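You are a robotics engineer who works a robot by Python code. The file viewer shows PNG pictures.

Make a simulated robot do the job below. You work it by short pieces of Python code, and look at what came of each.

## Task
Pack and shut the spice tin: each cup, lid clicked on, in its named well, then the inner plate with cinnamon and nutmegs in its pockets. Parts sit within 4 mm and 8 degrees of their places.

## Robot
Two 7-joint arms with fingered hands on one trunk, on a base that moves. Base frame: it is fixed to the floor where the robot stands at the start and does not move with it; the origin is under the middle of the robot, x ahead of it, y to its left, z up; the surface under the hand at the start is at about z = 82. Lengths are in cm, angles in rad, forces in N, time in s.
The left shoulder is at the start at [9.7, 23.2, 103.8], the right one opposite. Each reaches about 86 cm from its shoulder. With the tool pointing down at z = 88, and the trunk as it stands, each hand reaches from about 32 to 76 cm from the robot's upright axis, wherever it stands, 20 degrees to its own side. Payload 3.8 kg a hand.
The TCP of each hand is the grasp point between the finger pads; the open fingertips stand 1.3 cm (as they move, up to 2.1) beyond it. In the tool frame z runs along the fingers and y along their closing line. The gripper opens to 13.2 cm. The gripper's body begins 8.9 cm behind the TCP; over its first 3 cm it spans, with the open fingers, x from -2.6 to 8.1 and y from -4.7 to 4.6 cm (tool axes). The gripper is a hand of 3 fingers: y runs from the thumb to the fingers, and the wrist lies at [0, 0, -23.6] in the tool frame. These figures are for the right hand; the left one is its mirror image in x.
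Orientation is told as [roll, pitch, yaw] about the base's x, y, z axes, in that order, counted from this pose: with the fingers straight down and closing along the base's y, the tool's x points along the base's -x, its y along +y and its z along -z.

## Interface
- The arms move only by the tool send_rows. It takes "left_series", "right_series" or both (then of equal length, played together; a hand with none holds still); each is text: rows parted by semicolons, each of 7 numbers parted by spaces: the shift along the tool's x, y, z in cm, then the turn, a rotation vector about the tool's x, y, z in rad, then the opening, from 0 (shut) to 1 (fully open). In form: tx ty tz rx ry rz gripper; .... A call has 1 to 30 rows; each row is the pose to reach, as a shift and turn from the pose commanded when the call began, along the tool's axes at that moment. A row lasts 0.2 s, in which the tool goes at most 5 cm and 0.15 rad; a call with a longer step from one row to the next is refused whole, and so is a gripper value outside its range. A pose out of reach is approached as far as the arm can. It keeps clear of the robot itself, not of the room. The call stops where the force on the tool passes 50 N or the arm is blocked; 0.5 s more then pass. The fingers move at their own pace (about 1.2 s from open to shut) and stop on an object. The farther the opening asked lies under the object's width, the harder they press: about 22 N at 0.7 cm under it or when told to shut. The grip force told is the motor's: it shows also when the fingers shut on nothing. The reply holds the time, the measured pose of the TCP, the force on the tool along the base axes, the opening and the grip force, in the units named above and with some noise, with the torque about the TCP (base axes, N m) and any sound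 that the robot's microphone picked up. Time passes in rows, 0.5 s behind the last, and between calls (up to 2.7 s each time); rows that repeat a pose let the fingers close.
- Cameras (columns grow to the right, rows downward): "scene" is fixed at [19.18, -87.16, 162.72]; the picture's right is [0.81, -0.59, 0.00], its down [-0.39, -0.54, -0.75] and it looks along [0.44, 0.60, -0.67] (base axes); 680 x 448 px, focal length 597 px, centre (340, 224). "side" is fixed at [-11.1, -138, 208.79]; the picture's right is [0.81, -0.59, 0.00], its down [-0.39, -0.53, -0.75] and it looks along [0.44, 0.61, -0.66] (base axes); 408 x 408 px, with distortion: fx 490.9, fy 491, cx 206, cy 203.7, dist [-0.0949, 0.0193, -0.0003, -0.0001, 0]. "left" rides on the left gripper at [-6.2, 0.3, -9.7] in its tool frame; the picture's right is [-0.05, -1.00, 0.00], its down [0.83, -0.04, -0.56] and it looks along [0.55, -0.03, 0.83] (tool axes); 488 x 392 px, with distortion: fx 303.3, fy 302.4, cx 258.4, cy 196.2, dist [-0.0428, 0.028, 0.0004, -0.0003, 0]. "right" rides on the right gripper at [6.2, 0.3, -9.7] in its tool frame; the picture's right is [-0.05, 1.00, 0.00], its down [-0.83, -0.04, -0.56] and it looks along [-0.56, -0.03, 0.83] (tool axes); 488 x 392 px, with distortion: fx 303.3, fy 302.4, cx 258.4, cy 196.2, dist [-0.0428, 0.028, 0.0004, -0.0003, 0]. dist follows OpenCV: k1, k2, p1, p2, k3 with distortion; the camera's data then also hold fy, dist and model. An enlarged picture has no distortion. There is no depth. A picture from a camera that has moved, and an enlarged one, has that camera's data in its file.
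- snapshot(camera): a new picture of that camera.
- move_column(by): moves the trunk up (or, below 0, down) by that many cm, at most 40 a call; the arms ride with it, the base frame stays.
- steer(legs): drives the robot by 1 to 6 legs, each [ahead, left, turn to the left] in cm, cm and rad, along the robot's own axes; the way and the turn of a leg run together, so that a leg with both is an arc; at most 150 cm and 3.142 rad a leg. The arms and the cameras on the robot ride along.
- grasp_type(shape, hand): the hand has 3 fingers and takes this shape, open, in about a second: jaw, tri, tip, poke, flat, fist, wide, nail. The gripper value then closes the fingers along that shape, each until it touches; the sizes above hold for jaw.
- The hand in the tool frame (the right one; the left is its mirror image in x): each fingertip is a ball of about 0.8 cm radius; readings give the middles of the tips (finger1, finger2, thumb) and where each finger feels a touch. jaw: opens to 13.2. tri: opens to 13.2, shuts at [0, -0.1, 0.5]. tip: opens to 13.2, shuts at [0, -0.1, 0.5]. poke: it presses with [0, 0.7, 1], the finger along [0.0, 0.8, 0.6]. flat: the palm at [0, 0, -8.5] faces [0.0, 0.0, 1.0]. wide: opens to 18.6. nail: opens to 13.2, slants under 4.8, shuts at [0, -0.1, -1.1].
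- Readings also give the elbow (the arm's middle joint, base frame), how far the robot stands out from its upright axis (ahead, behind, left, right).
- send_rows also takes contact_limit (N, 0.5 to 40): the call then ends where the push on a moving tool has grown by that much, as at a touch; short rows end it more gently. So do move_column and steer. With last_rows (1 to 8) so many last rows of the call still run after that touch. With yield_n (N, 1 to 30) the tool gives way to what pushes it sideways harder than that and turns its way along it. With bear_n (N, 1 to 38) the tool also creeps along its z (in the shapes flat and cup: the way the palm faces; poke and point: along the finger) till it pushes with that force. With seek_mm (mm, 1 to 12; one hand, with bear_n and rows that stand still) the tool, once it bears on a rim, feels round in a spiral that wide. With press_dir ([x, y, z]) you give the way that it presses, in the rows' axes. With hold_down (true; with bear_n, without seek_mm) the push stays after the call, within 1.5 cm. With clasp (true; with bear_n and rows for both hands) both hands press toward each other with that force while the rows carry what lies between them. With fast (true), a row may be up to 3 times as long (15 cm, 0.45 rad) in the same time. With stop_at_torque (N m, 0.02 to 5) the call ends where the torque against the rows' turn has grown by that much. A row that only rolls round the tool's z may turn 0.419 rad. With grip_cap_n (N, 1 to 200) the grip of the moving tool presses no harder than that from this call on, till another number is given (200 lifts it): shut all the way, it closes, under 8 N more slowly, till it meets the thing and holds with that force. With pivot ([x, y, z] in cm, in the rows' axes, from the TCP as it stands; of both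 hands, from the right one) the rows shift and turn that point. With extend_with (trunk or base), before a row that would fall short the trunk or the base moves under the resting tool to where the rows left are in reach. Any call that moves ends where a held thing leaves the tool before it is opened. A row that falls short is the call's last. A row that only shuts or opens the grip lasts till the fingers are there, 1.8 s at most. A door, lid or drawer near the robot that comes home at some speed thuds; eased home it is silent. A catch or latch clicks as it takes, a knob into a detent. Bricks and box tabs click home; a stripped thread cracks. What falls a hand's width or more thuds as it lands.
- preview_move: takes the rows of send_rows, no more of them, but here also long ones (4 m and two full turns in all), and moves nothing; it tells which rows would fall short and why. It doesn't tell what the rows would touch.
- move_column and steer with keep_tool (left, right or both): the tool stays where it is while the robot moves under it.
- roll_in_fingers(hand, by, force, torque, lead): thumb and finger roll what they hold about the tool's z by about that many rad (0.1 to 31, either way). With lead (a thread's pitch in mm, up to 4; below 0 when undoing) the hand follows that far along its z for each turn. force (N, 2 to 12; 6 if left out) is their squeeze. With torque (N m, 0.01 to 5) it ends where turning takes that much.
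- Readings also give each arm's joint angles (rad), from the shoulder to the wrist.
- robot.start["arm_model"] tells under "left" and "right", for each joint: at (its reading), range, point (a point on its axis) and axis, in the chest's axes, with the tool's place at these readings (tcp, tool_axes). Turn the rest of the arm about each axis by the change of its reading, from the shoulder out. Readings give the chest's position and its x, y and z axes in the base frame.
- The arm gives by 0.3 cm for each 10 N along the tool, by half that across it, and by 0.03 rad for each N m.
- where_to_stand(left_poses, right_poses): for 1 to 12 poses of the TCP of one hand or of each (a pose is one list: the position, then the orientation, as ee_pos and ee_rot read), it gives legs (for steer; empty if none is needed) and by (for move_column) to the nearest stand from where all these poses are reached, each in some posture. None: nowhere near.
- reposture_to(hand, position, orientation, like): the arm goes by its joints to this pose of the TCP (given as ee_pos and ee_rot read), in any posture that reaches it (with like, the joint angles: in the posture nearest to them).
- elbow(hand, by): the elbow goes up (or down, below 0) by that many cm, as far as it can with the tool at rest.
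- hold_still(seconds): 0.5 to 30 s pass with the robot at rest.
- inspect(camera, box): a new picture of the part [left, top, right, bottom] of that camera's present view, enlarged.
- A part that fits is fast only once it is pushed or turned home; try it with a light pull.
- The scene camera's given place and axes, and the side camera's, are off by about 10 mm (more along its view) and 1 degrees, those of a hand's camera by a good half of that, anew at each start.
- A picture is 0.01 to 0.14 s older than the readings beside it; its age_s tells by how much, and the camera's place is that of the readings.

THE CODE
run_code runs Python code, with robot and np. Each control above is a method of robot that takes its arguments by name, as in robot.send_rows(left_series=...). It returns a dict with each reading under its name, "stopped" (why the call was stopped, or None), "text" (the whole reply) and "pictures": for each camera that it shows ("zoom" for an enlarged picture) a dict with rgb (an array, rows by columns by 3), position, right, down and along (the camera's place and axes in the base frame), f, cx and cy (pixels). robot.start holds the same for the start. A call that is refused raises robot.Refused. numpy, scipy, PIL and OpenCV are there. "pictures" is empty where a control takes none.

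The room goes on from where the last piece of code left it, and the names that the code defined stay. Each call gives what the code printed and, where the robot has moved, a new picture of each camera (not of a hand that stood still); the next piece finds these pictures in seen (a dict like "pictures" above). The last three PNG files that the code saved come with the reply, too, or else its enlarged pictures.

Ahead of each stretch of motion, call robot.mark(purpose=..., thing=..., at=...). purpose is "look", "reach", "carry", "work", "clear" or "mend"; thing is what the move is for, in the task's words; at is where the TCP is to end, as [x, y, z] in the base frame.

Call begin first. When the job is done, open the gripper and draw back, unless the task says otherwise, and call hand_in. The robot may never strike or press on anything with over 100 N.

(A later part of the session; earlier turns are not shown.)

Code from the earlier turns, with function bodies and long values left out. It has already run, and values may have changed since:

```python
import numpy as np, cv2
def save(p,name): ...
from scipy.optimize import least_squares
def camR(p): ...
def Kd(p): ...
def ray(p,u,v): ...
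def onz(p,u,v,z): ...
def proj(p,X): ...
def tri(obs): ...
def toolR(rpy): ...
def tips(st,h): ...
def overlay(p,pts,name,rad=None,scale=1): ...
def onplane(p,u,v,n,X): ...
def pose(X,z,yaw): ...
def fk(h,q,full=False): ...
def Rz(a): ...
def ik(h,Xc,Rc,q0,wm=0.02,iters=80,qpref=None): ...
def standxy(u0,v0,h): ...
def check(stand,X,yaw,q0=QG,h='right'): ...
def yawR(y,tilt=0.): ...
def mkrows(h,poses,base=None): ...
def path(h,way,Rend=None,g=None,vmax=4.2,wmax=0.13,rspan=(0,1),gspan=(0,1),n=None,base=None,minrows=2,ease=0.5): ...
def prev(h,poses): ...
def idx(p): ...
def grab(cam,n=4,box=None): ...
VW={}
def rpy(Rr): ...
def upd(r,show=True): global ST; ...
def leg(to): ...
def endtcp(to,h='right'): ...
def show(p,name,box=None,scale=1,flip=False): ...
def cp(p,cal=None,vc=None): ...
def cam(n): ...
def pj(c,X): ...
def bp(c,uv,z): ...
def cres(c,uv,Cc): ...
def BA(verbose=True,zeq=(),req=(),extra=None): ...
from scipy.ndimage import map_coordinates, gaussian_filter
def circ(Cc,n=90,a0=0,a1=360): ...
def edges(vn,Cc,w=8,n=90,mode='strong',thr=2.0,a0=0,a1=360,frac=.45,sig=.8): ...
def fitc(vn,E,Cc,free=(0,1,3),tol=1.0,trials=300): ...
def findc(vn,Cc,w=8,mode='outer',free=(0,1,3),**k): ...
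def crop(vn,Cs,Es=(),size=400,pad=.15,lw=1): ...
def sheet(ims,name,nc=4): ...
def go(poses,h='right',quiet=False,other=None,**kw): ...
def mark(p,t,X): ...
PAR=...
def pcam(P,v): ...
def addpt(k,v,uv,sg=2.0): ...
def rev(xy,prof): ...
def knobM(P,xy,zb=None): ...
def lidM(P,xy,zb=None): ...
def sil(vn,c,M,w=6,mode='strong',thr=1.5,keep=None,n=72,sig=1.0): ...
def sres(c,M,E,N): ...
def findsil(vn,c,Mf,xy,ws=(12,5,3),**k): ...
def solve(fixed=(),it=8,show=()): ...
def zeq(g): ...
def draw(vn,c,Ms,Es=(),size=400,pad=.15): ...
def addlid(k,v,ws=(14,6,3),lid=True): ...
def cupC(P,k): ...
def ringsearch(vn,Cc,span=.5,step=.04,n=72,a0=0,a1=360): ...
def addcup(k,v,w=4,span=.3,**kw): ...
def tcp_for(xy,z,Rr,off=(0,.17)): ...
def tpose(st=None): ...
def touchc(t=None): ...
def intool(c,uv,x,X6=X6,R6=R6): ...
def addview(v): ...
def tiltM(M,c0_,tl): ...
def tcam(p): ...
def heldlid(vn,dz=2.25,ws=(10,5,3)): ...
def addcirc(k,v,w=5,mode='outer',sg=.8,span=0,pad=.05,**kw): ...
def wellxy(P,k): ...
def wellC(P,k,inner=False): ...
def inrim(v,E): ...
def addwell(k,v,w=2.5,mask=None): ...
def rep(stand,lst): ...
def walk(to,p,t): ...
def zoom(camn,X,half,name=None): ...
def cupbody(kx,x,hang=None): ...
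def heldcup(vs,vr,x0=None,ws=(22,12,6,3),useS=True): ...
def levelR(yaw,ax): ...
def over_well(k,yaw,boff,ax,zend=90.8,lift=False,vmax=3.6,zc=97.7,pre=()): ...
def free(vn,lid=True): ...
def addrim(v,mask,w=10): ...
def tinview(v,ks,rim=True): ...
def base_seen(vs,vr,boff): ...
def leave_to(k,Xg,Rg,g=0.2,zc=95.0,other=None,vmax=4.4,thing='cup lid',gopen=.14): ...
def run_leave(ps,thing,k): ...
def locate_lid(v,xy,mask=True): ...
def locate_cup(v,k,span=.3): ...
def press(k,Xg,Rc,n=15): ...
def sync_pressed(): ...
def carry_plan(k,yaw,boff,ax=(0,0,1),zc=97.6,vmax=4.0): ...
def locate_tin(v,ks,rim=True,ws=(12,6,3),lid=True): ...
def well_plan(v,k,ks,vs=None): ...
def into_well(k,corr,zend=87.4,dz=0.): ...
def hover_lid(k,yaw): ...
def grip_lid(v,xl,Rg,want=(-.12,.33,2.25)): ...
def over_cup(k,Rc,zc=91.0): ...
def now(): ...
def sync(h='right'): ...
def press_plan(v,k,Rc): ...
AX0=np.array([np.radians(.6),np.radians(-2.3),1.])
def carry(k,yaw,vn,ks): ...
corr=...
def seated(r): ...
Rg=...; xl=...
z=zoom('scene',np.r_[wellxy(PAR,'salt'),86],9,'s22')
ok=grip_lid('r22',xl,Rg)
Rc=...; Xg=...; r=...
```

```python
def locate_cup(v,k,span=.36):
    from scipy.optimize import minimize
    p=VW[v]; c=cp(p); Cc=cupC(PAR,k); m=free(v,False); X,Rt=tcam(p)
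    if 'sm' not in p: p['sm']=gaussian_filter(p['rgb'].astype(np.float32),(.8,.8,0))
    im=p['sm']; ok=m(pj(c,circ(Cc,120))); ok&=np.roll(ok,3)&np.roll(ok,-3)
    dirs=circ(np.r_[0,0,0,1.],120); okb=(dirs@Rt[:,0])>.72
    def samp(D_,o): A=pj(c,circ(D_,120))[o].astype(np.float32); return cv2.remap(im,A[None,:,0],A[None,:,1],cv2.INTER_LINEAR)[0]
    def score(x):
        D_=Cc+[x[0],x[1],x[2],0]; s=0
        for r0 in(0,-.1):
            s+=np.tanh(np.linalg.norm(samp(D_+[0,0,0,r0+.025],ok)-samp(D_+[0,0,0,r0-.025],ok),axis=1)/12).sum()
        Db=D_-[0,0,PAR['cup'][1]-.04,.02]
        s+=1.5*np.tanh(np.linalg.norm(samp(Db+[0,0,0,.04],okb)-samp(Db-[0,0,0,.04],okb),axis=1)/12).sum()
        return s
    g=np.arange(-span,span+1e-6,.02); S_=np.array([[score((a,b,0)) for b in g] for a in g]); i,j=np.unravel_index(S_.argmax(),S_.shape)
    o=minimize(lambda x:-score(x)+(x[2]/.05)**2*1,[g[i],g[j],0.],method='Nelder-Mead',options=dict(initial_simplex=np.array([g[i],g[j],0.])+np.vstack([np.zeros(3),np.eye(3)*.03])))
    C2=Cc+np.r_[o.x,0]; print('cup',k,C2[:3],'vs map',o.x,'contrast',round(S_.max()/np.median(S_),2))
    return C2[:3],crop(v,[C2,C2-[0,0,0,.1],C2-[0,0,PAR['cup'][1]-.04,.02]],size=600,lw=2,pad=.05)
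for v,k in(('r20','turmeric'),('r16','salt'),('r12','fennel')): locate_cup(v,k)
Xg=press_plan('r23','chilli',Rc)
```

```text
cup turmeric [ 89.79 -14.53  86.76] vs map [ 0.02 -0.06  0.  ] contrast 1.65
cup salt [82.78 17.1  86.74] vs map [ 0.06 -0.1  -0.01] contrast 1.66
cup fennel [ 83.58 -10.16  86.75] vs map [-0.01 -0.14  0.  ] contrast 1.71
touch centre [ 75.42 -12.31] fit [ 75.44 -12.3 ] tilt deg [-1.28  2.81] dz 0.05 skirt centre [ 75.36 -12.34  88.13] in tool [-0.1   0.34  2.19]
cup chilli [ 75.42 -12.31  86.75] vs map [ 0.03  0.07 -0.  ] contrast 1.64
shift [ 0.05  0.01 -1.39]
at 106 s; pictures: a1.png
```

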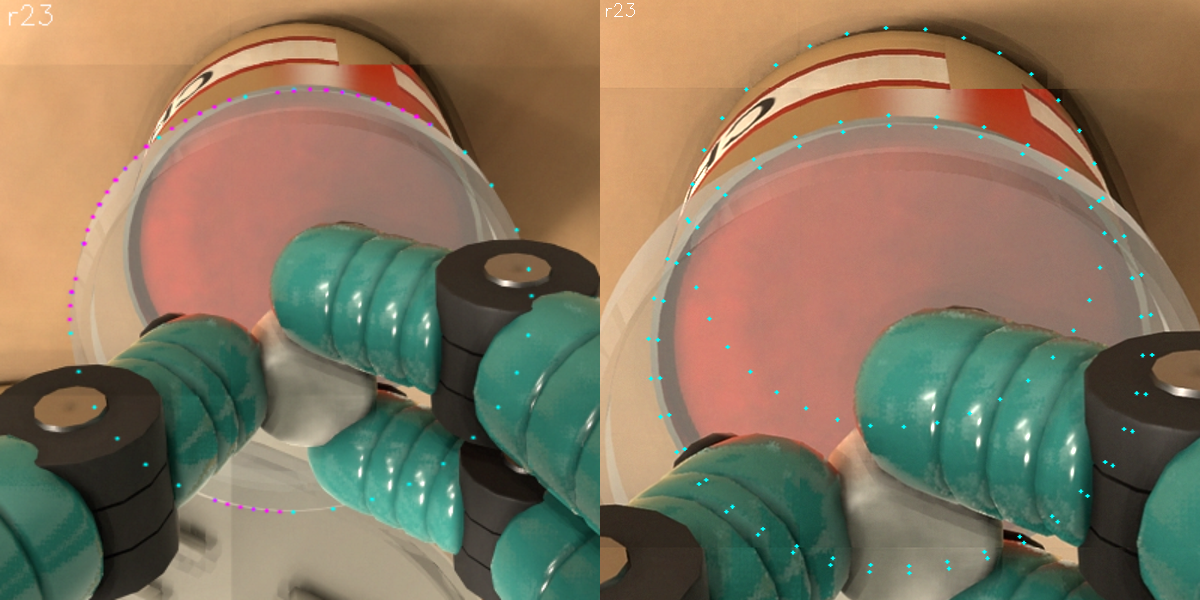

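```python
r,Xp=press('chilli',Xg,Rc)
if r.get('heard')=='snap':
    corr,ax,P=carry('chilli',-50,'r24',['chilli','coriander'])
```

```text
t 107.6 stopped None | pos [75.02, -12.33, 88.3] rot [0.008, -0.003, -1.226] F [-2.0, -3.0, 14.2] T [-0.02, -0.05, -0.03] gap 0.68 grip 22.5
   q [1.936, 1.484, -1.183, 1.663, 1.738, -1.663, 0.754] tips [[1.19, 0.75, 0.42], [-1.21, 1.12, 0.44], [0.07, -0.96, 0.22]]
    {'left_mean force': [-0.01, -0.08, 0.21], 'right_mean force': [-0.99, -1.94, 8.85], 'right_touch': [[0.74, 0.46, 0.44], [-0.79, 0.79, 0.38], [-0.06, -0.43, 0.56]], "right joints allow a turn about the tool's z of": [2.269, -3.665], 'heard': 'snap', 'stops so far': 1}
[ 74.99 -12.25  88.32]
25 rows: every row is in reach
t 113.0 stopped None | pos [70.44, -63.25, 90.91] rot [0.034, -0.006, -0.869] F [0.5, 0.7, -0.8] T [0.01, 0.0, 0.01] gap 0.59 grip 22.4
   q [1.862, 2.168, -1.585, 0.956, 1.969, -1.581, -1.038] tips [[1.21, 0.66, 0.43], [-1.21, 1.12, 0.44], [-0.01, -0.96, 0.35]]
    {'right_touch': [[0.71, 0.59, 0.55], [-0.77, 0.82, 0.4], [-0.04, -0.42, 0.38]], "right joints allow a turn about the tool's z of": [4.014, -1.92], 'stops so far': 1}
[ 70.22 -62.88  90.9 ] [ 70.47 -63.09  90.95]
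tin offset in view [-0.07  0.02  0.02] -0.02 n 148 rms 0.32
knob off [-0.14  0.47] dz 0.04 axis in tool deg [-0.07 -2.62] base in tool [-0.15  0.24  5.13] base [ 70.92 -62.81  85.87]
corr [-0.27  0.08]
at 113 s; pictures: scene, right, side, a2.png, a3.png, a1.png
```

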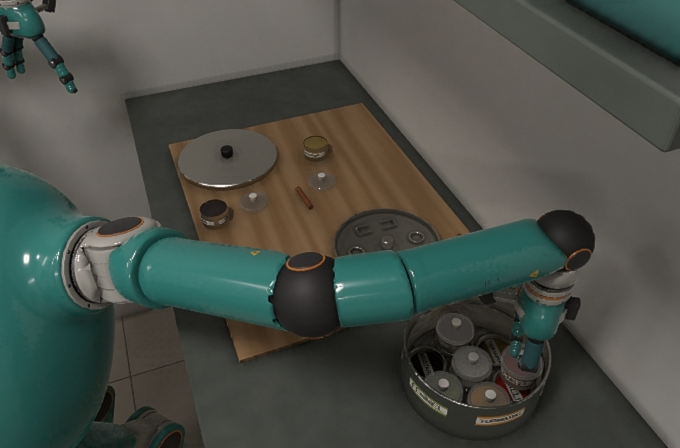

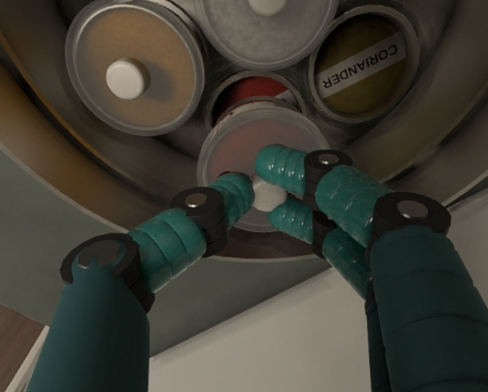

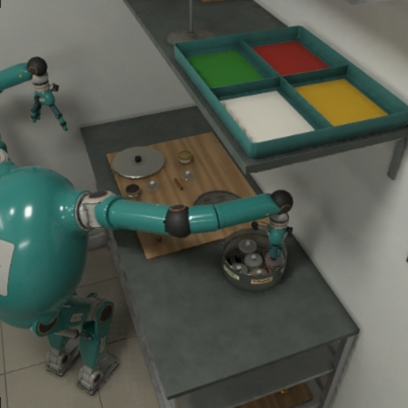

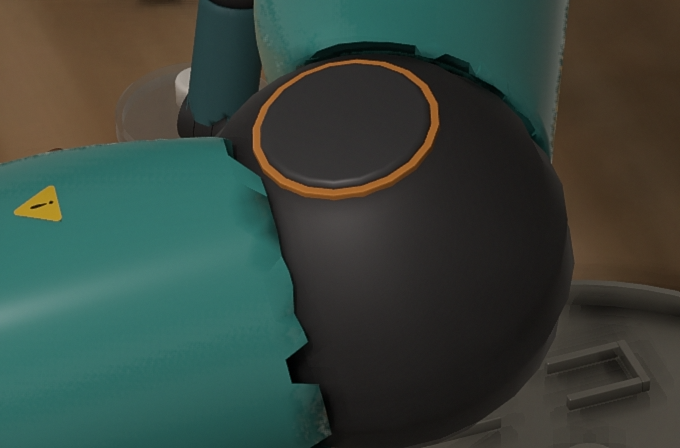

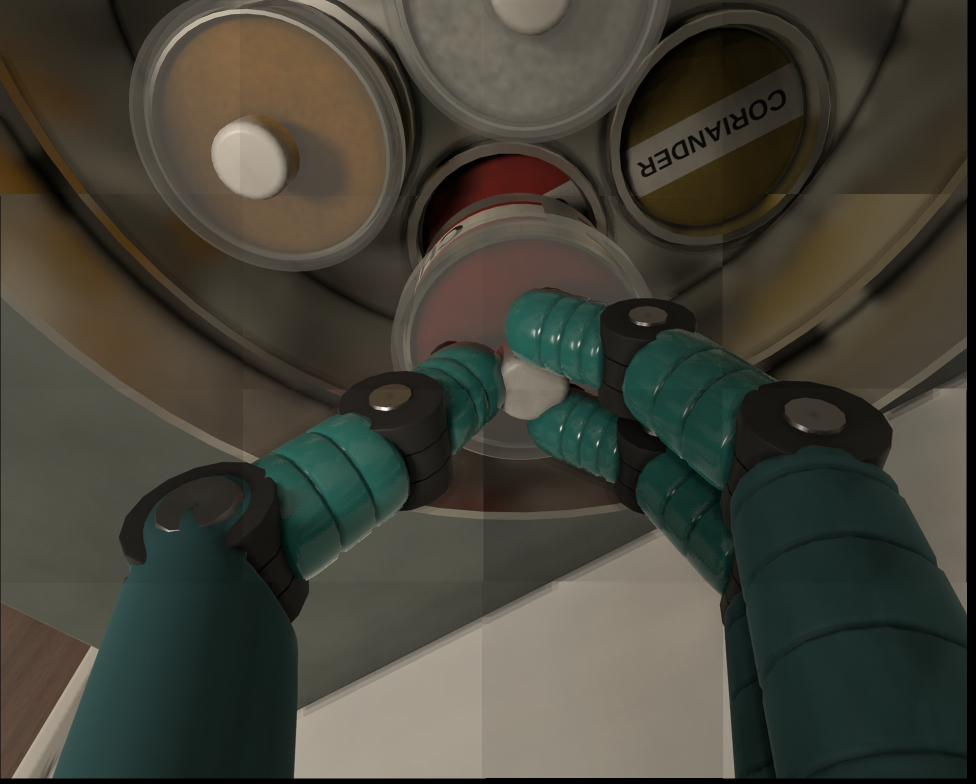

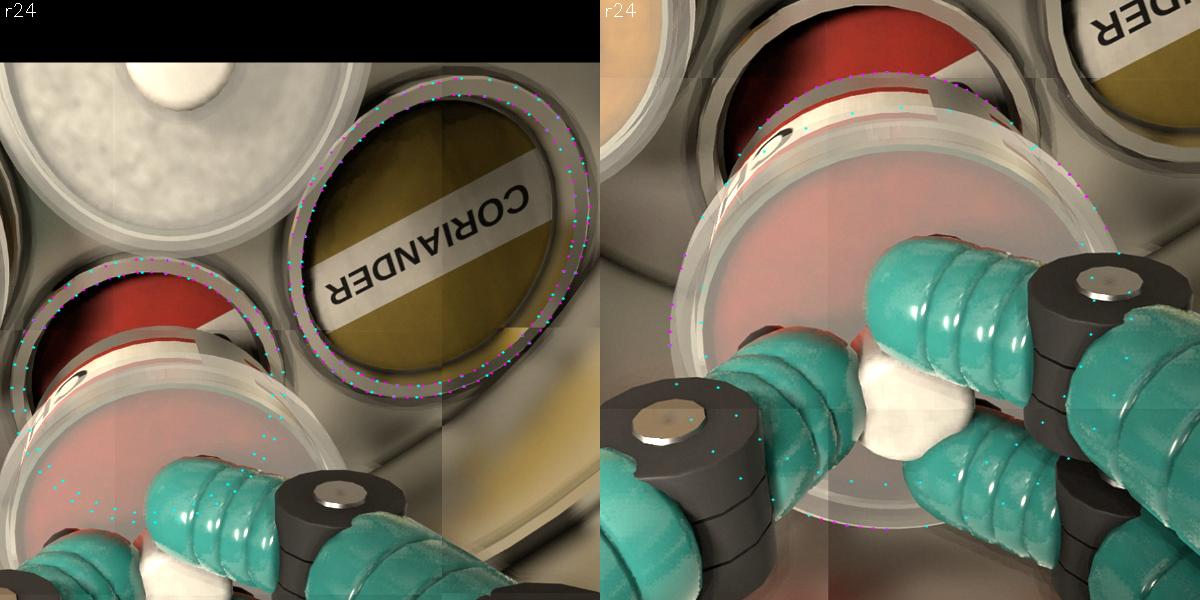

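```python
r=into_well('chilli',corr)
if seated(r):
    Xg,Rg=hover_lid('D',-30); ps=leave_to('chilli',Xg,Rg)
    r=run_leave(ps,'cup lid','chilli'); print(Xg)
    VW['r25']=grab('right',3,[0,0,488,260])
    xl,im=locate_lid('r25',PAR['l_D']); save(im,'a1.png'); print(PAR['l_D'])
z=zoom('scene',np.r_[wellxy(PAR,'salt'),86],9,'s25'); show(z,'a2.png',scale=1.3)
```

```text
t 115.7 stopped stopped in row 9 (right hand): the force on the tool changed by as much as was asked; the commanded pose now lies on the row's line, as far along as the tool got | pos [70.16, -63.02, 87.67] rot [0.034, -0.006, -0.867] F [0.6, -0.8, 1.2] T [-0.02, -0.01, 0.0] gap 0.59 grip 21.8
   q [1.927, 2.182, -1.723, 1.019, 1.995, -1.491, -1.023] tips [[1.19, 0.67, 0.46], [-1.21, 1.12, 0.44], [-0.01, -0.96, 0.35]]
    {'right_touch': [[0.66, 0.48, 0.5], [-0.8, 0.77, 0.4], [-0.01, -0.33, 0.33]], "right joints allow a turn about the tool's z of": [4.014, -1.92], 'stops so far': 1, 'stopped in row 9 (right hand)': "the force on the tool changed by as much as was asked; the commanded pose now lies on the row's line, as far along as the tool got"}
[ 70.27 -62.92  87.75]
seated True 87.75
22 rows: every row is in reach
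t 121.8 stopped None | pos [76.9, -3.71, 88.44] rot [-0.002, -0.002, -0.526] F [-0.7, -0.4, -0.3] T [-0.03, 0.01, 0.0] gap 2.53 grip 0.1
   q [2.037, 1.223, -1.232, 1.44, 1.702, -1.696, 0.098] tips [[1.18, 2.11, 0.59], [-1.22, 2.11, 0.53], [0.05, -2.16, 0.33]]
    {"right joints allow a turn about the tool's z of": [2.967, -2.967], 'stops so far': 1}
[76.89 -3.84 88.5 ]
lid at [77.06 -3.7  83.18] in tool [-0.17  0.18  5.37] 34 62
[77.07 -3.68]
at 122 s; pictures: scene, right, side, a1.png, a2.png
```

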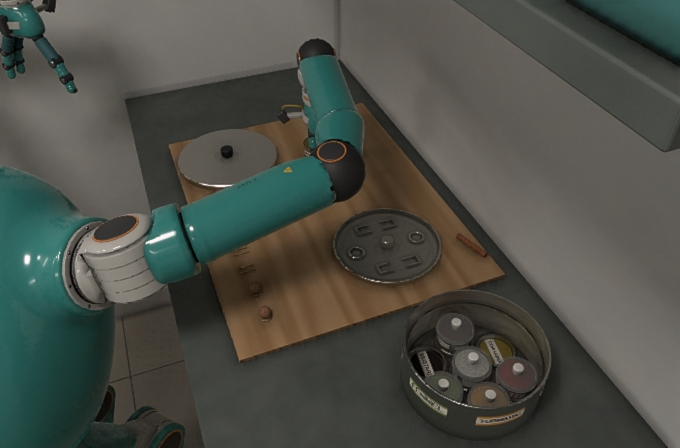

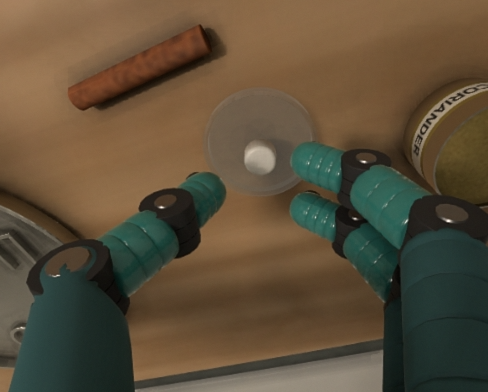

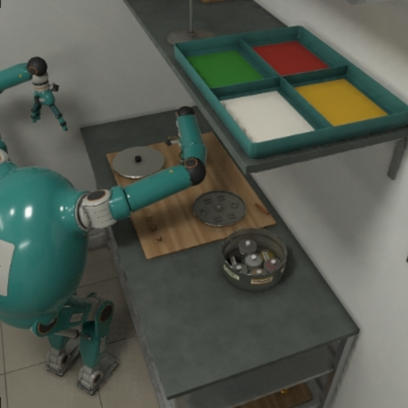

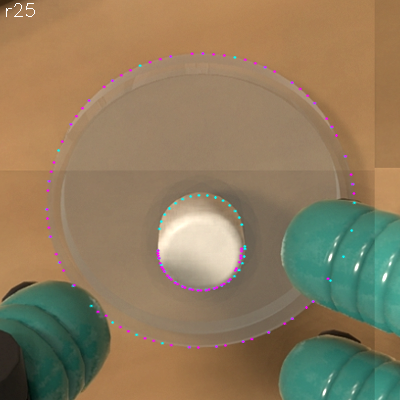

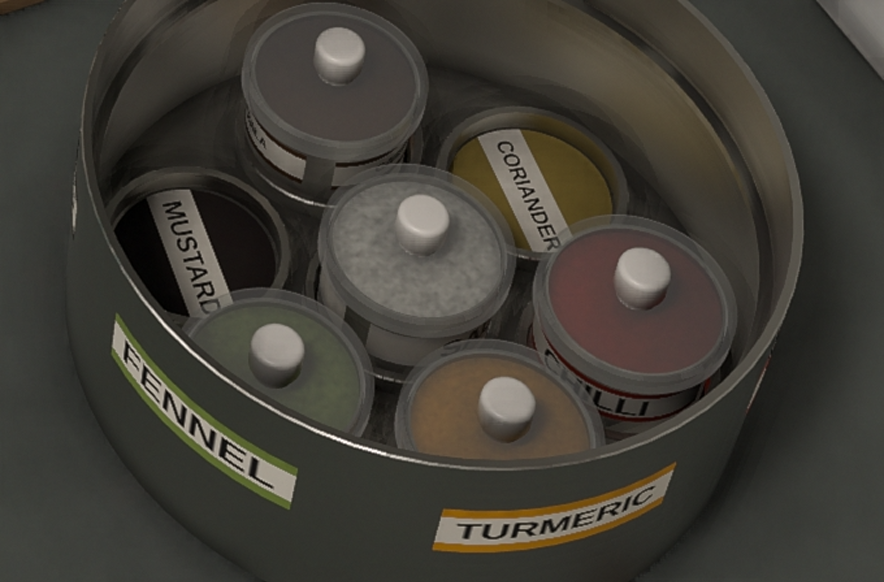

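```python
ok=grip_lid('r25',xl,Rg); print(ok)
if ok:
    Rc=yawR(-20); r=over_cup('coriander',Rc); VW['r26']=grab('right',4,[122,0,366,294]); Xg=press_plan('r26','coriander',Rc)
```

```text
t 124.0 stopped None | pos [76.8, -4.06, 85.28] rot [0.0, -0.001, -0.523] F [0.0, -1.3, -0.3] T [0.01, -0.02, -0.02] gap 0.67 grip 21.7
   q [1.988, 1.23, -1.264, 1.47, 1.686, -1.625, 0.103] tips [[1.22, 0.73, 0.42], [-1.2, 1.09, 0.47], [0.09, -0.96, 0.34]]
    {'left_mean force': [0.16, 0.17, 0.22], 'right_mean force': [-0.13, -0.09, -0.13], 'right_touch': [[0.7, 0.5, 0.44], [-0.7, 0.74, 0.47], [-0.12, -0.41, 0.26]], "right joints allow a turn about the tool's z of": [2.793, -2.967], 'stops so far': 1}
[76.83 -3.91 85.38]
True
6 rows: every row is in reach
t 125.6 stopped None | pos [81.67, 5.3, 90.58] rot [-0.001, 0.004, -0.348] F [-0.1, 0.7, -1.4] T [-0.03, -0.03, 0.0] gap 0.67 grip 22.1
   q [2.159, 0.831, -1.253, 0.827, 1.614, -1.758, -0.286] tips [[1.22, 0.73, 0.42], [-1.2, 1.09, 0.47], [0.09, -0.96, 0.34]]
    {'right_touch': [[0.72, 0.52, 0.44], [-0.67, 0.84, 0.51], [0.01, -0.31, 0.27]], "right joints allow a turn about the tool's z of": [3.316, -2.618], 'stops so far': 1}
[81.66  5.22 90.5 ]
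touch centre [81.78  5.84] fit [81.8   5.77] tilt deg [-2.61  1.23] dz 0.08 skirt centre [81.76  5.69 88.43] in tool [-0.08  0.31  2.17]
cup coriander [81.93  5.6  86.71] vs map [-0.04  0.04 -0.04] contrast 1.47
shift [ 0.16 -0.08 -1.72]
at 126 s; pictures: scene, right, side, a1.png
```

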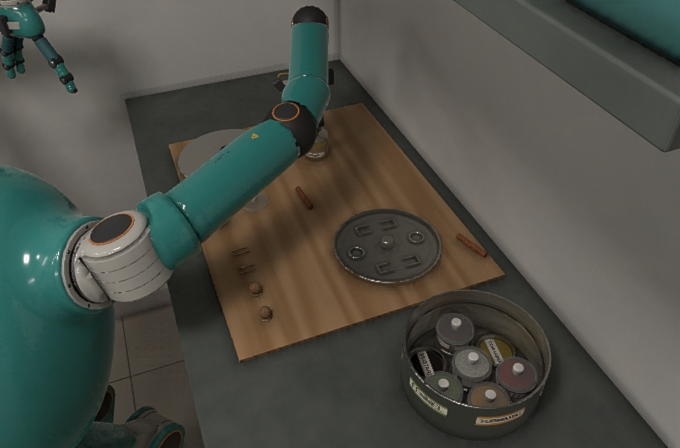

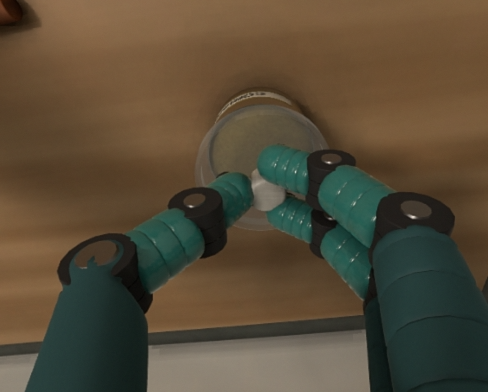

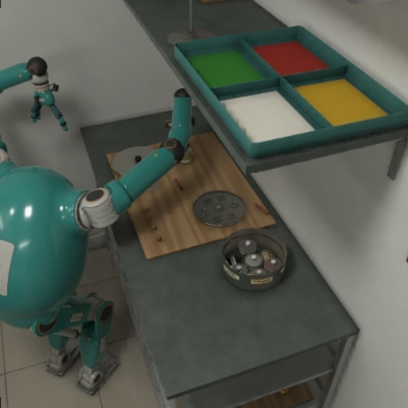

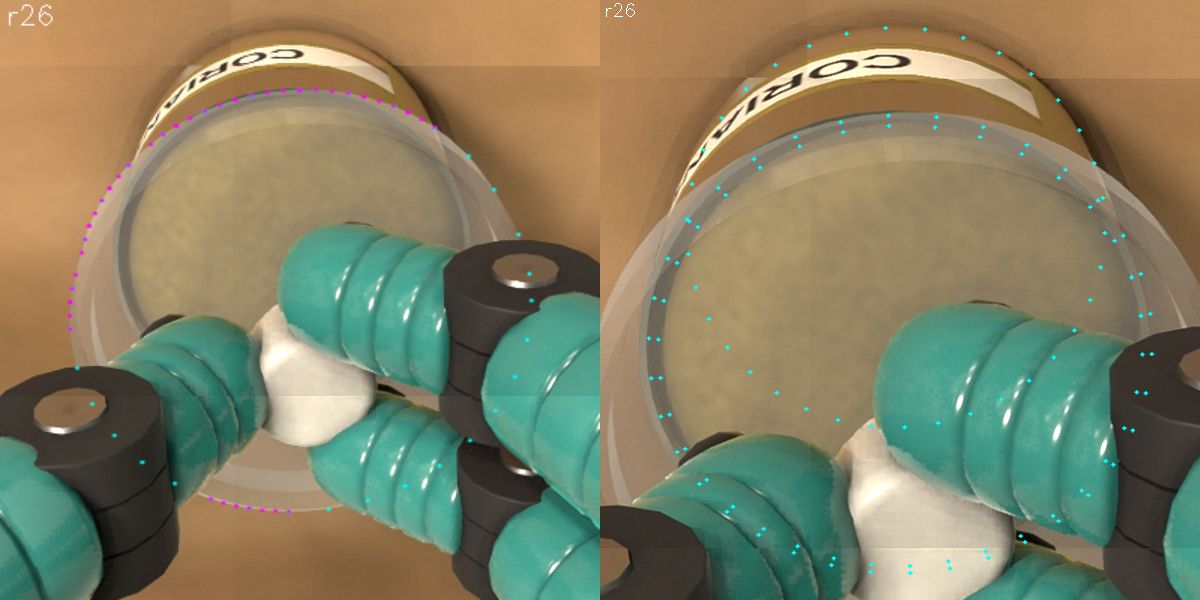

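```python
r,Xp=press('coriander',Xg+Rc@[0,-.06,0],Rc)
if r.get('heard')=='snap':
    corr,ax,P=carry('coriander',10,'r27',['coriander'])
```

```text
t 127.3 stopped None | pos [81.79, 5.06, 88.17] rot [0.011, -0.011, -0.349] F [0.6, -1.7, 15.2] T [0.02, -0.02, -0.03] gap 0.71 grip 21.8
   q [2.108, 0.857, -1.243, 0.894, 1.595, -1.707, -0.258] tips [[1.22, 0.73, 0.42], [-1.23, 1.0, 0.43], [0.09, -0.96, 0.34]]
    {'left_mean force': [0.21, -0.03, 0.07], 'right_mean force': [0.48, -0.73, 6.8], 'right_touch': [[0.65, 0.52, 0.43], [-0.69, 0.84, 0.49], [-0.01, -0.58, 0.44]], "right joints allow a turn about the tool's z of": [3.142, -2.618], 'heard': 'snap', 'stops so far': 1}
[81.84  5.09 88.22]
30 rows: every row is in reach
t 133.7 stopped None | pos [73.6, -57.02, 91.14] rot [0.032, -0.001, 0.176] F [0.1, 0.4, -1.0] T [-0.04, -0.01, 0.01] gap 0.56 grip 21.9
   q [1.85, 2.091, -1.491, 1.035, 1.937, -1.628, -1.911] tips [[1.23, 0.85, 0.4], [-1.23, 1.0, 0.43], [0.09, -0.96, 0.34]]
    {'right_touch': [[0.7, 0.51, 0.43], [-0.63, 0.76, 0.47], [-0.01, -0.33, 0.41]], "right joints allow a turn about the tool's z of": [4.887, -1.047], 'stops so far': 1}
[ 73.43 -56.99  90.9 ] [ 73.54 -56.95  91.21]
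tin offset in view [-0.19 -0.02  0.01] -0.06 n 35 rms 0.21
knob off [-0.13  0.42] dz 0.03 axis in tool deg [ 0.87 -2.65] base in tool [-0.06  0.19  5.13] base [ 73.46 -56.52  86.15]
corr [-0.05 -0.12]
at 134 s; pictures: scene, right, side, a2.png, a3.png, a1.png
```

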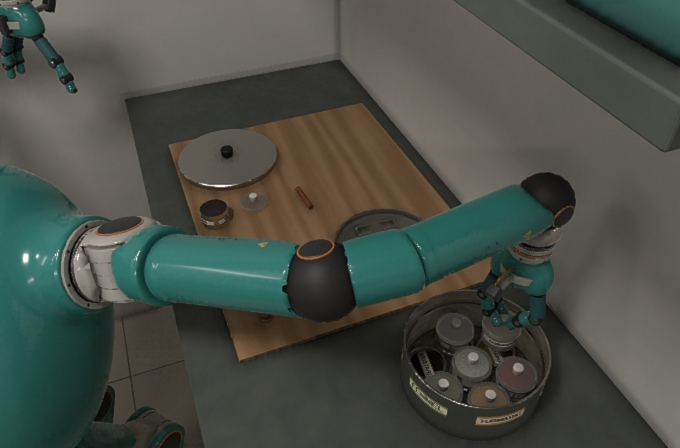

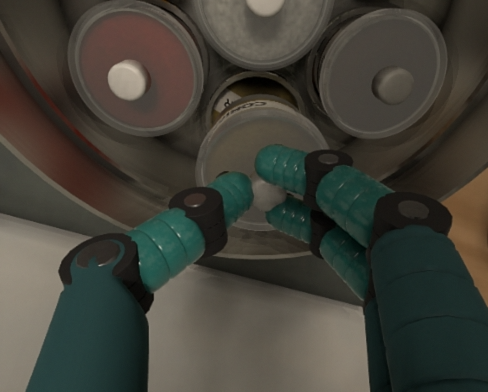

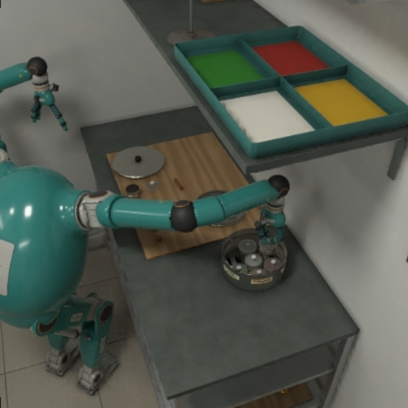

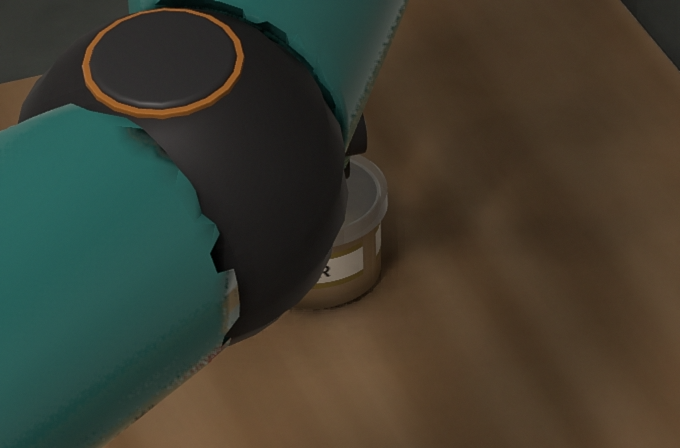

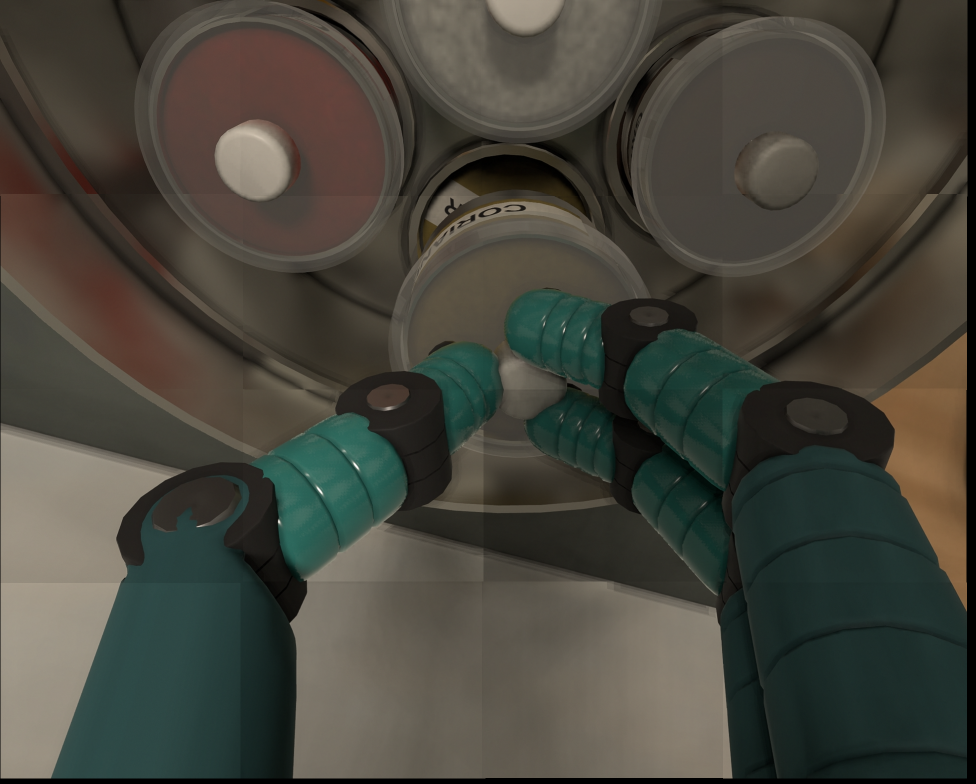

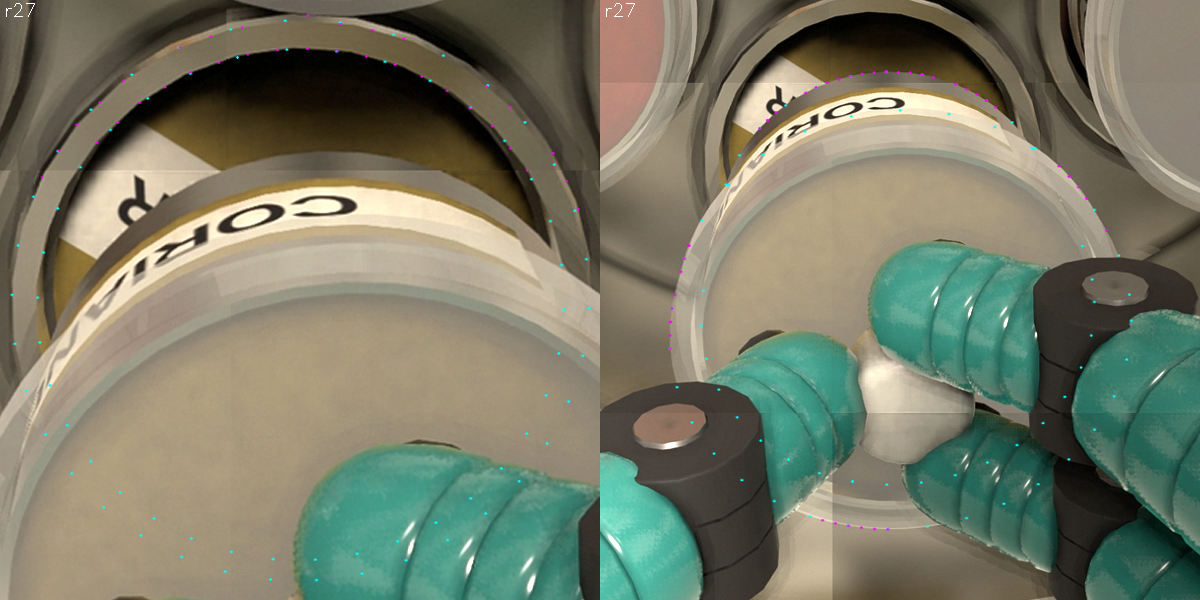

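```python
r=into_well('coriander',corr)
if seated(r):
    Xg,Rg=hover_lid('E',-40); ps=leave_to('coriander',Xg,Rg)
    r=run_leave(ps,'cup lid','coriander'); print(Xg)
    VW['r28']=grab('right',3)
    xl,im=locate_lid('r28',PAR['l_E']); save(im,'a1.png'); print(PAR['l_E'])
z=zoom('scene',np.r_[wellxy(PAR,'salt'),86],9,'s28'); show(z,'a2.png',scale=1.3)
```

```text
t 136.3 stopped stopped in row 9 (right hand): the force on the tool changed by as much as was asked; the commanded pose now lies on the row's line, as far along as the tool got | pos [73.35, -57.2, 87.71] rot [0.032, -0.001, 0.176] F [0.7, -0.4, 0.8] T [0.03, 0.0, 0.02] gap 0.56 grip 21.5
   q [1.815, 2.094, -1.585, 1.077, 2.009, -1.513, -1.918] tips [[1.26, 0.73, 0.51], [-1.23, 1.0, 0.43], [0.09, -0.96, 0.34]]
    {'right_touch': [[0.65, 0.54, 0.44], [-0.73, 0.9, 0.4], [0.05, -0.48, 0.38]], "right joints allow a turn about the tool's z of": [4.887, -1.047], 'stops so far': 1, 'stopped in row 9 (right hand)': "the force on the tool changed by as much as was asked; the commanded pose now lies on the row's line, as far along as the tool got"}
[ 73.49 -57.08  87.71]
seated True 87.71
22 rows: every row is in reach
t 142.5 stopped None | pos [61.54, -0.79, 88.76] rot [0.005, 0.003, -0.696] F [0.5, -0.6, 0.1] T [-0.01, 0.01, 0.0] gap 2.65 grip 0.0
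   q [2.011, 1.255, -1.15, 1.991, 1.777, -1.669, 0.794] tips [[1.2, 2.08, 0.49], [-1.23, 2.13, 0.49], [-0.01, -2.21, 0.38]]
    {"right joints allow a turn about the tool's z of": [2.269, -3.84], 'stops so far': 1}
[61.53 -0.84 88.5 ]
lid at [61.71 -0.82 83.1 ] in tool [-0.14  0.03  5.85] 27 67
[61.72 -0.7 ]
at 142 s; pictures: scene, right, side, a1.png, a2.png
```

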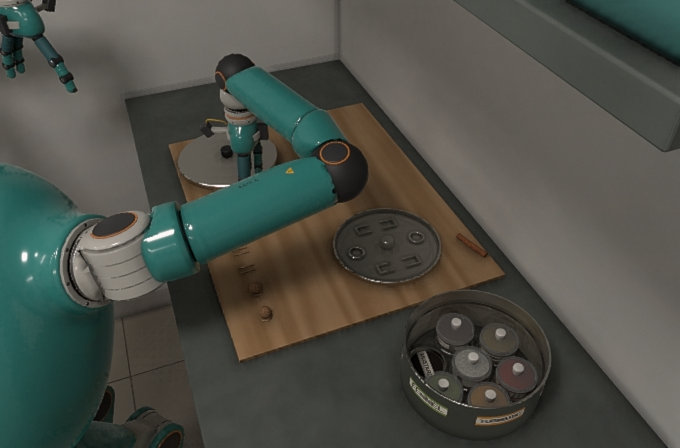

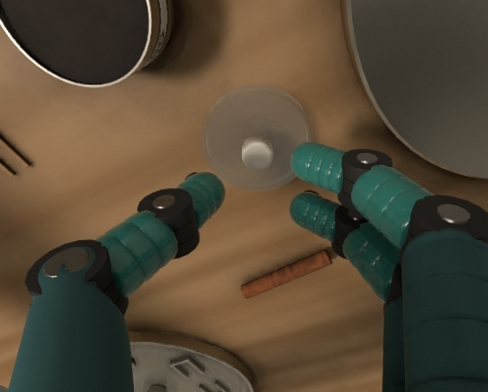

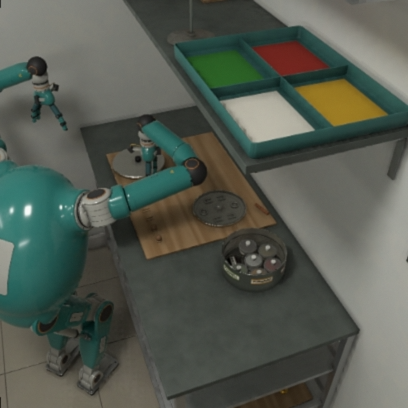

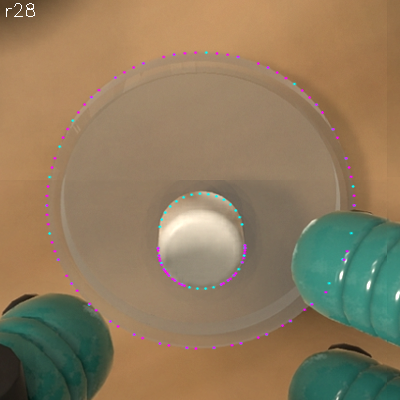

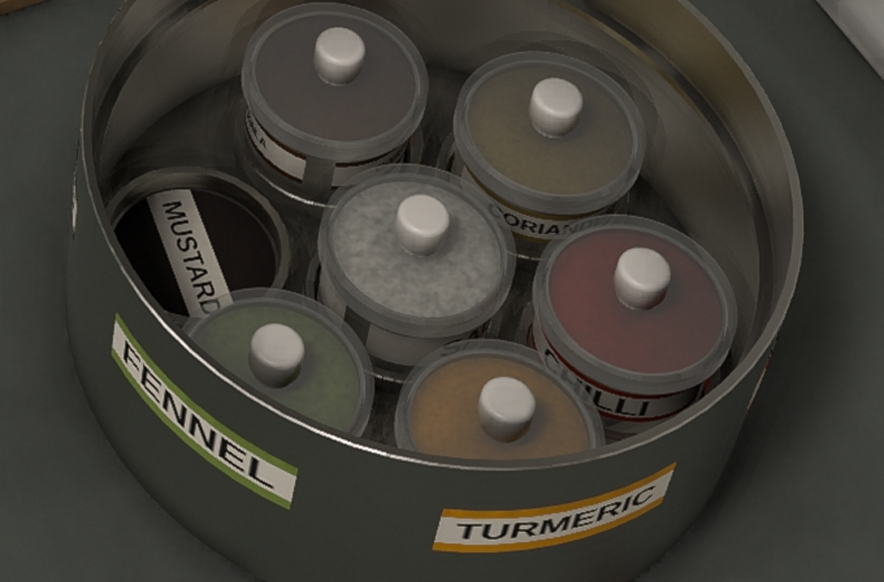

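```python
ok=grip_lid('r28',xl,Rg); print(ok)
if ok:
    Rc=yawR(-50); r=over_cup('mustard',Rc); VW['r29']=grab('right',4,[122,0,366,294]); Xg=press_plan('r29','mustard',Rc)
```

```text
t 144.9 stopped None | pos [61.31, -1.18, 85.23] rot [-0.001, 0.005, -0.696] F [0.6, 0.3, -0.3] T [0.02, 0.01, -0.03] gap 0.64 grip 15.6
   q [1.943, 1.253, -1.173, 2.023, 1.716, -1.616, 0.803] tips [[1.19, 0.88, 0.56], [-1.12, 1.12, 0.47], [0.02, -1.16, 0.37]]
    {'left_mean force': [-0.08, -0.09, 0.1], 'right_mean force': [0.21, 0.0, 0.67], 'right_touch': [[0.66, 0.57, 0.53], [-0.8, 0.76, 0.71], [-0.09, -0.51, 0.32]], "right joints allow a turn about the tool's z of": [2.094, -3.84], 'stops so far': 1}
[61.38 -1.   85.26]
True
5 rows: every row is in reach
t 146.5 stopped None | pos [52.27, -0.97, 90.44] rot [-0.004, -0.003, -0.877] F [0.0, 0.1, 0.1] T [-0.01, 0.01, 0.03] gap 0.51 grip 21.8
   q [2.11, 1.218, -1.121, 2.238, 1.899, -1.669, 1.288] tips [[1.24, 0.69, 0.48], [-1.12, 1.12, 0.47], [0.06, -1.0, 0.33]]
    {'right_touch': [[0.61, 0.51, 0.5], [-0.68, 0.8, 0.51], [0.01, -0.49, 0.41]], "right joints allow a turn about the tool's z of": [1.745, -4.363], 'stops so far': 1}
[52.19 -0.98 90.5 ]
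touch centre [52.6  -0.68] fit [52.65 -0.6 ] tilt deg [0.41 1.  ] dz 0.1 skirt centre [52.62 -0.59 88.41] in tool [-0.07  0.35  2.15]
cup mustard [52.57 -0.89 86.76] vs map [-0.06  0.    0.01] contrast 1.71
shift [-0.05 -0.31 -1.65]
at 146 s; pictures: scene, right, side, a1.png
```

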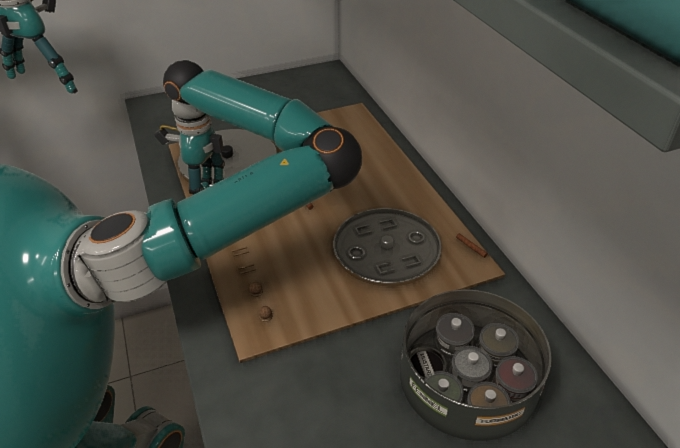

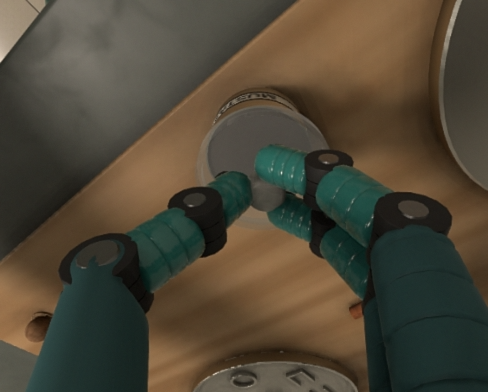

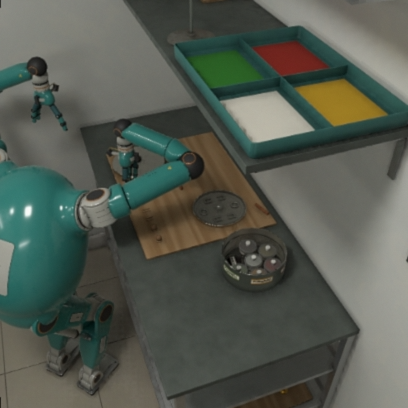

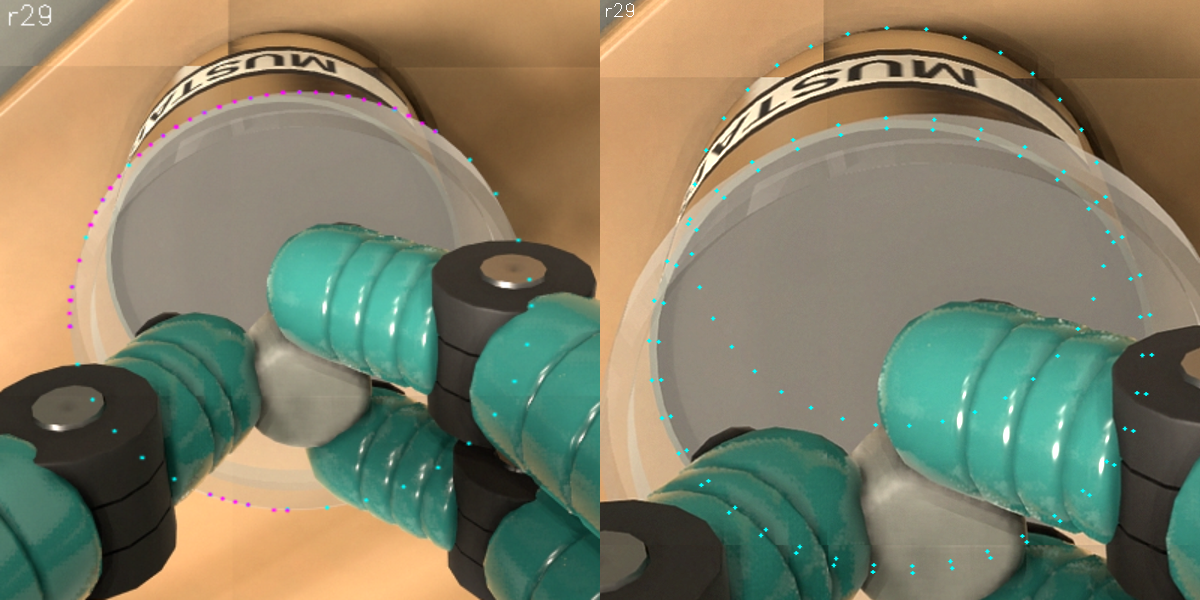

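```python
r,Xp=press('mustard',Xg,Rc)
if r.get('heard')=='snap':
    ps,Xg,Rw,ok=carry_plan('mustard',-60,np.array([-.08,.22,5.15]),AX0); print(np.array([p[0] for p in ps]))
```

```text
t 148.0 stopped None | pos [52.12, -1.18, 88.28] rot [0.007, -0.003, -0.876] F [0.9, -2.3, 14.8] T [-0.03, -0.03, -0.03] gap 0.55 grip 22.3
   q [2.059, 1.227, -1.136, 2.278, 1.834, -1.632, 1.299] tips [[1.24, 0.69, 0.48], [-1.12, 1.12, 0.47], [0.06, -1.0, 0.33]]
    {'left_mean force': [0.02, -0.02, 0.07], 'right_mean force': [0.17, -0.93, 6.33], 'right_touch': [[0.5, 0.52, 0.38], [-0.78, 0.82, 0.8], [-0.01, -0.6, 0.66]], "right joints allow a turn about the tool's z of": [1.745, -4.363], 'heard': 'snap', 'stops so far': 1}
[52.22 -1.12 88.34]
26 rows: every row is in reach
[[ 52.22  -1.12  88.22]
 [ 52.22  -1.12  89.12]
 [ 52.22  -1.12  90.52]
 [ 52.22  -1.12  92.42]
 [ 52.35  -1.74  93.75]
 [ 52.55  -2.68  94.83]
 [ 52.82  -4.04  95.15]
 [ 53.17  -5.77  95.48]
 [ 53.6   -7.88  95.83]
 [ 54.1  -10.38  96.16]
 [ 54.68 -13.25  96.47]
 [ 55.32 -16.45  96.74]
 [ 56.02 -19.92  96.98]
 [ 56.76 -23.58  97.18]
 [ 57.53 -27.36  97.33]
 [ 58.31 -31.17  97.45]
 [ 59.08 -34.9   97.53]
 [ 59.82 -38.47  97.57]
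 [ 60.53 -41.8   97.6 ]
 [ 61.2  -44.87  97.6 ]
 [ 61.87 -47.84  97.6 ]
 [ 62.4  -50.2   97.59]
 [ 62.76 -51.98  95.85]
 [ 62.77 -52.06  94.02]
 [ 62.72 -51.98  92.32]
 [ 62.61 -51.82  90.9 ]]
at 148 s; pictures: scene, right, side, a2.png
```

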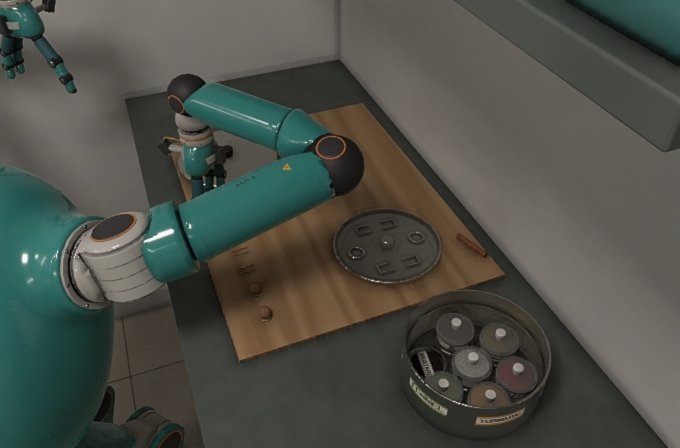

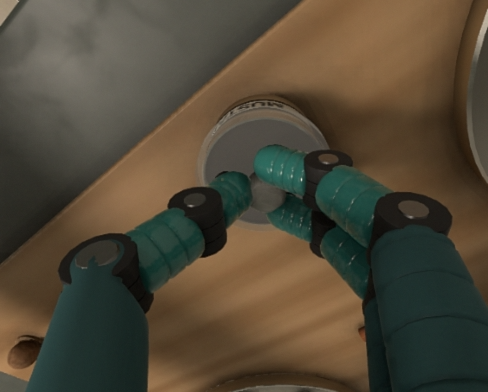

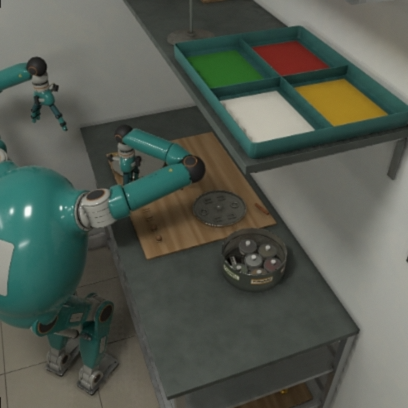

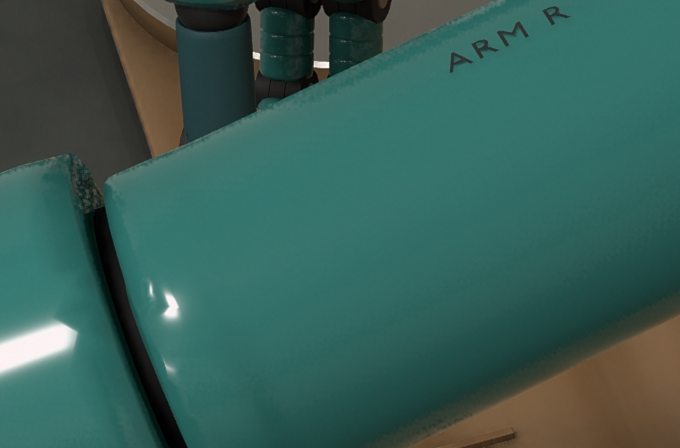

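```python
mark('carry','mustard cup',Xg); r=go(ps); print(Xg,now()[0])
VW['r30']=grab('right',4); show(VW['r30'],'a3.png',scale=.6)
zoom('scene',np.r_[wellxy(PAR,'mustard'),86],6,'s30'); show(VW['s30'],'a2.png',scale=1.3)
def locate_rim(v,lid=True,w0=16):
    c=cp(VW[v]); m=free(v,lid); x=np.zeros(3); T=PAR['o_tinrim']
    for w in(w0,7,4):
        obs=[]
        for dr in(0,-.2):
            E=edges(v,T+np.r_[x,dr],w,mode=('outer' if dr==0 else 'inner') if w==w0 else 'near',frac=.35,n=240); obs.append((dr,E[m(E)]))
        f=lambda x:np.concatenate([cres(c,E,T+np.r_[x,dr]) for dr,E in obs]+[[x[2]/.05]])
        x=least_squares(f,x,loss='cauchy',f_scale=max(1.5,w/3)).x
    print('rim offset',x,'med',np.median(np.abs(f(x))).round(2),[len(o[1]) for o in obs])
    return x,crop(v,[T+np.r_[x,0],T+np.r_[x,-.2]],[o[1] for o in obs],size=900,pad=0)
for v in('r27','r24','r21'): locate_rim(v)
xr,im=locate_rim('r30'); save(im,'a1.png')
```

```text
t 153.7 stopped None | pos [62.71, -51.89, 91.1] rot [0.039, -0.009, -1.041] F [0.0, 0.3, -0.8] T [-0.04, 0.07, 0.02] gap 0.55 grip 22.4
   q [2.047, 2.501, -1.545, 1.745, 1.845, -1.597, -0.377] tips [[1.24, 0.69, 0.48], [-1.12, 1.12, 0.47], [0.06, -1.0, 0.33]]
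    {'right_touch': [[0.59, 0.62, 0.45], [-0.67, 0.85, 0.49], [-0.03, -0.34, 0.37]], "right joints allow a turn about the tool's z of": [3.491, -2.618], 'stops so far': 1}
[ 62.61 -51.82  90.9 ] [ 62.78 -51.8   91.13]
rim offset [-0.21  0.   -0.01] med 1.27 [40, 42]
rim offset [-0.06  0.04  0.  ] med 1.54 [39, 39]
rim offset [-0.08 -0.04 -0.04] med 1.41 [40, 41]
rim offset [ 0.03 -0.05  0.16] med 0.72 [123, 53]
at 154 s; pictures: scene, right, side, a3.png, a2.png, a1.png
```

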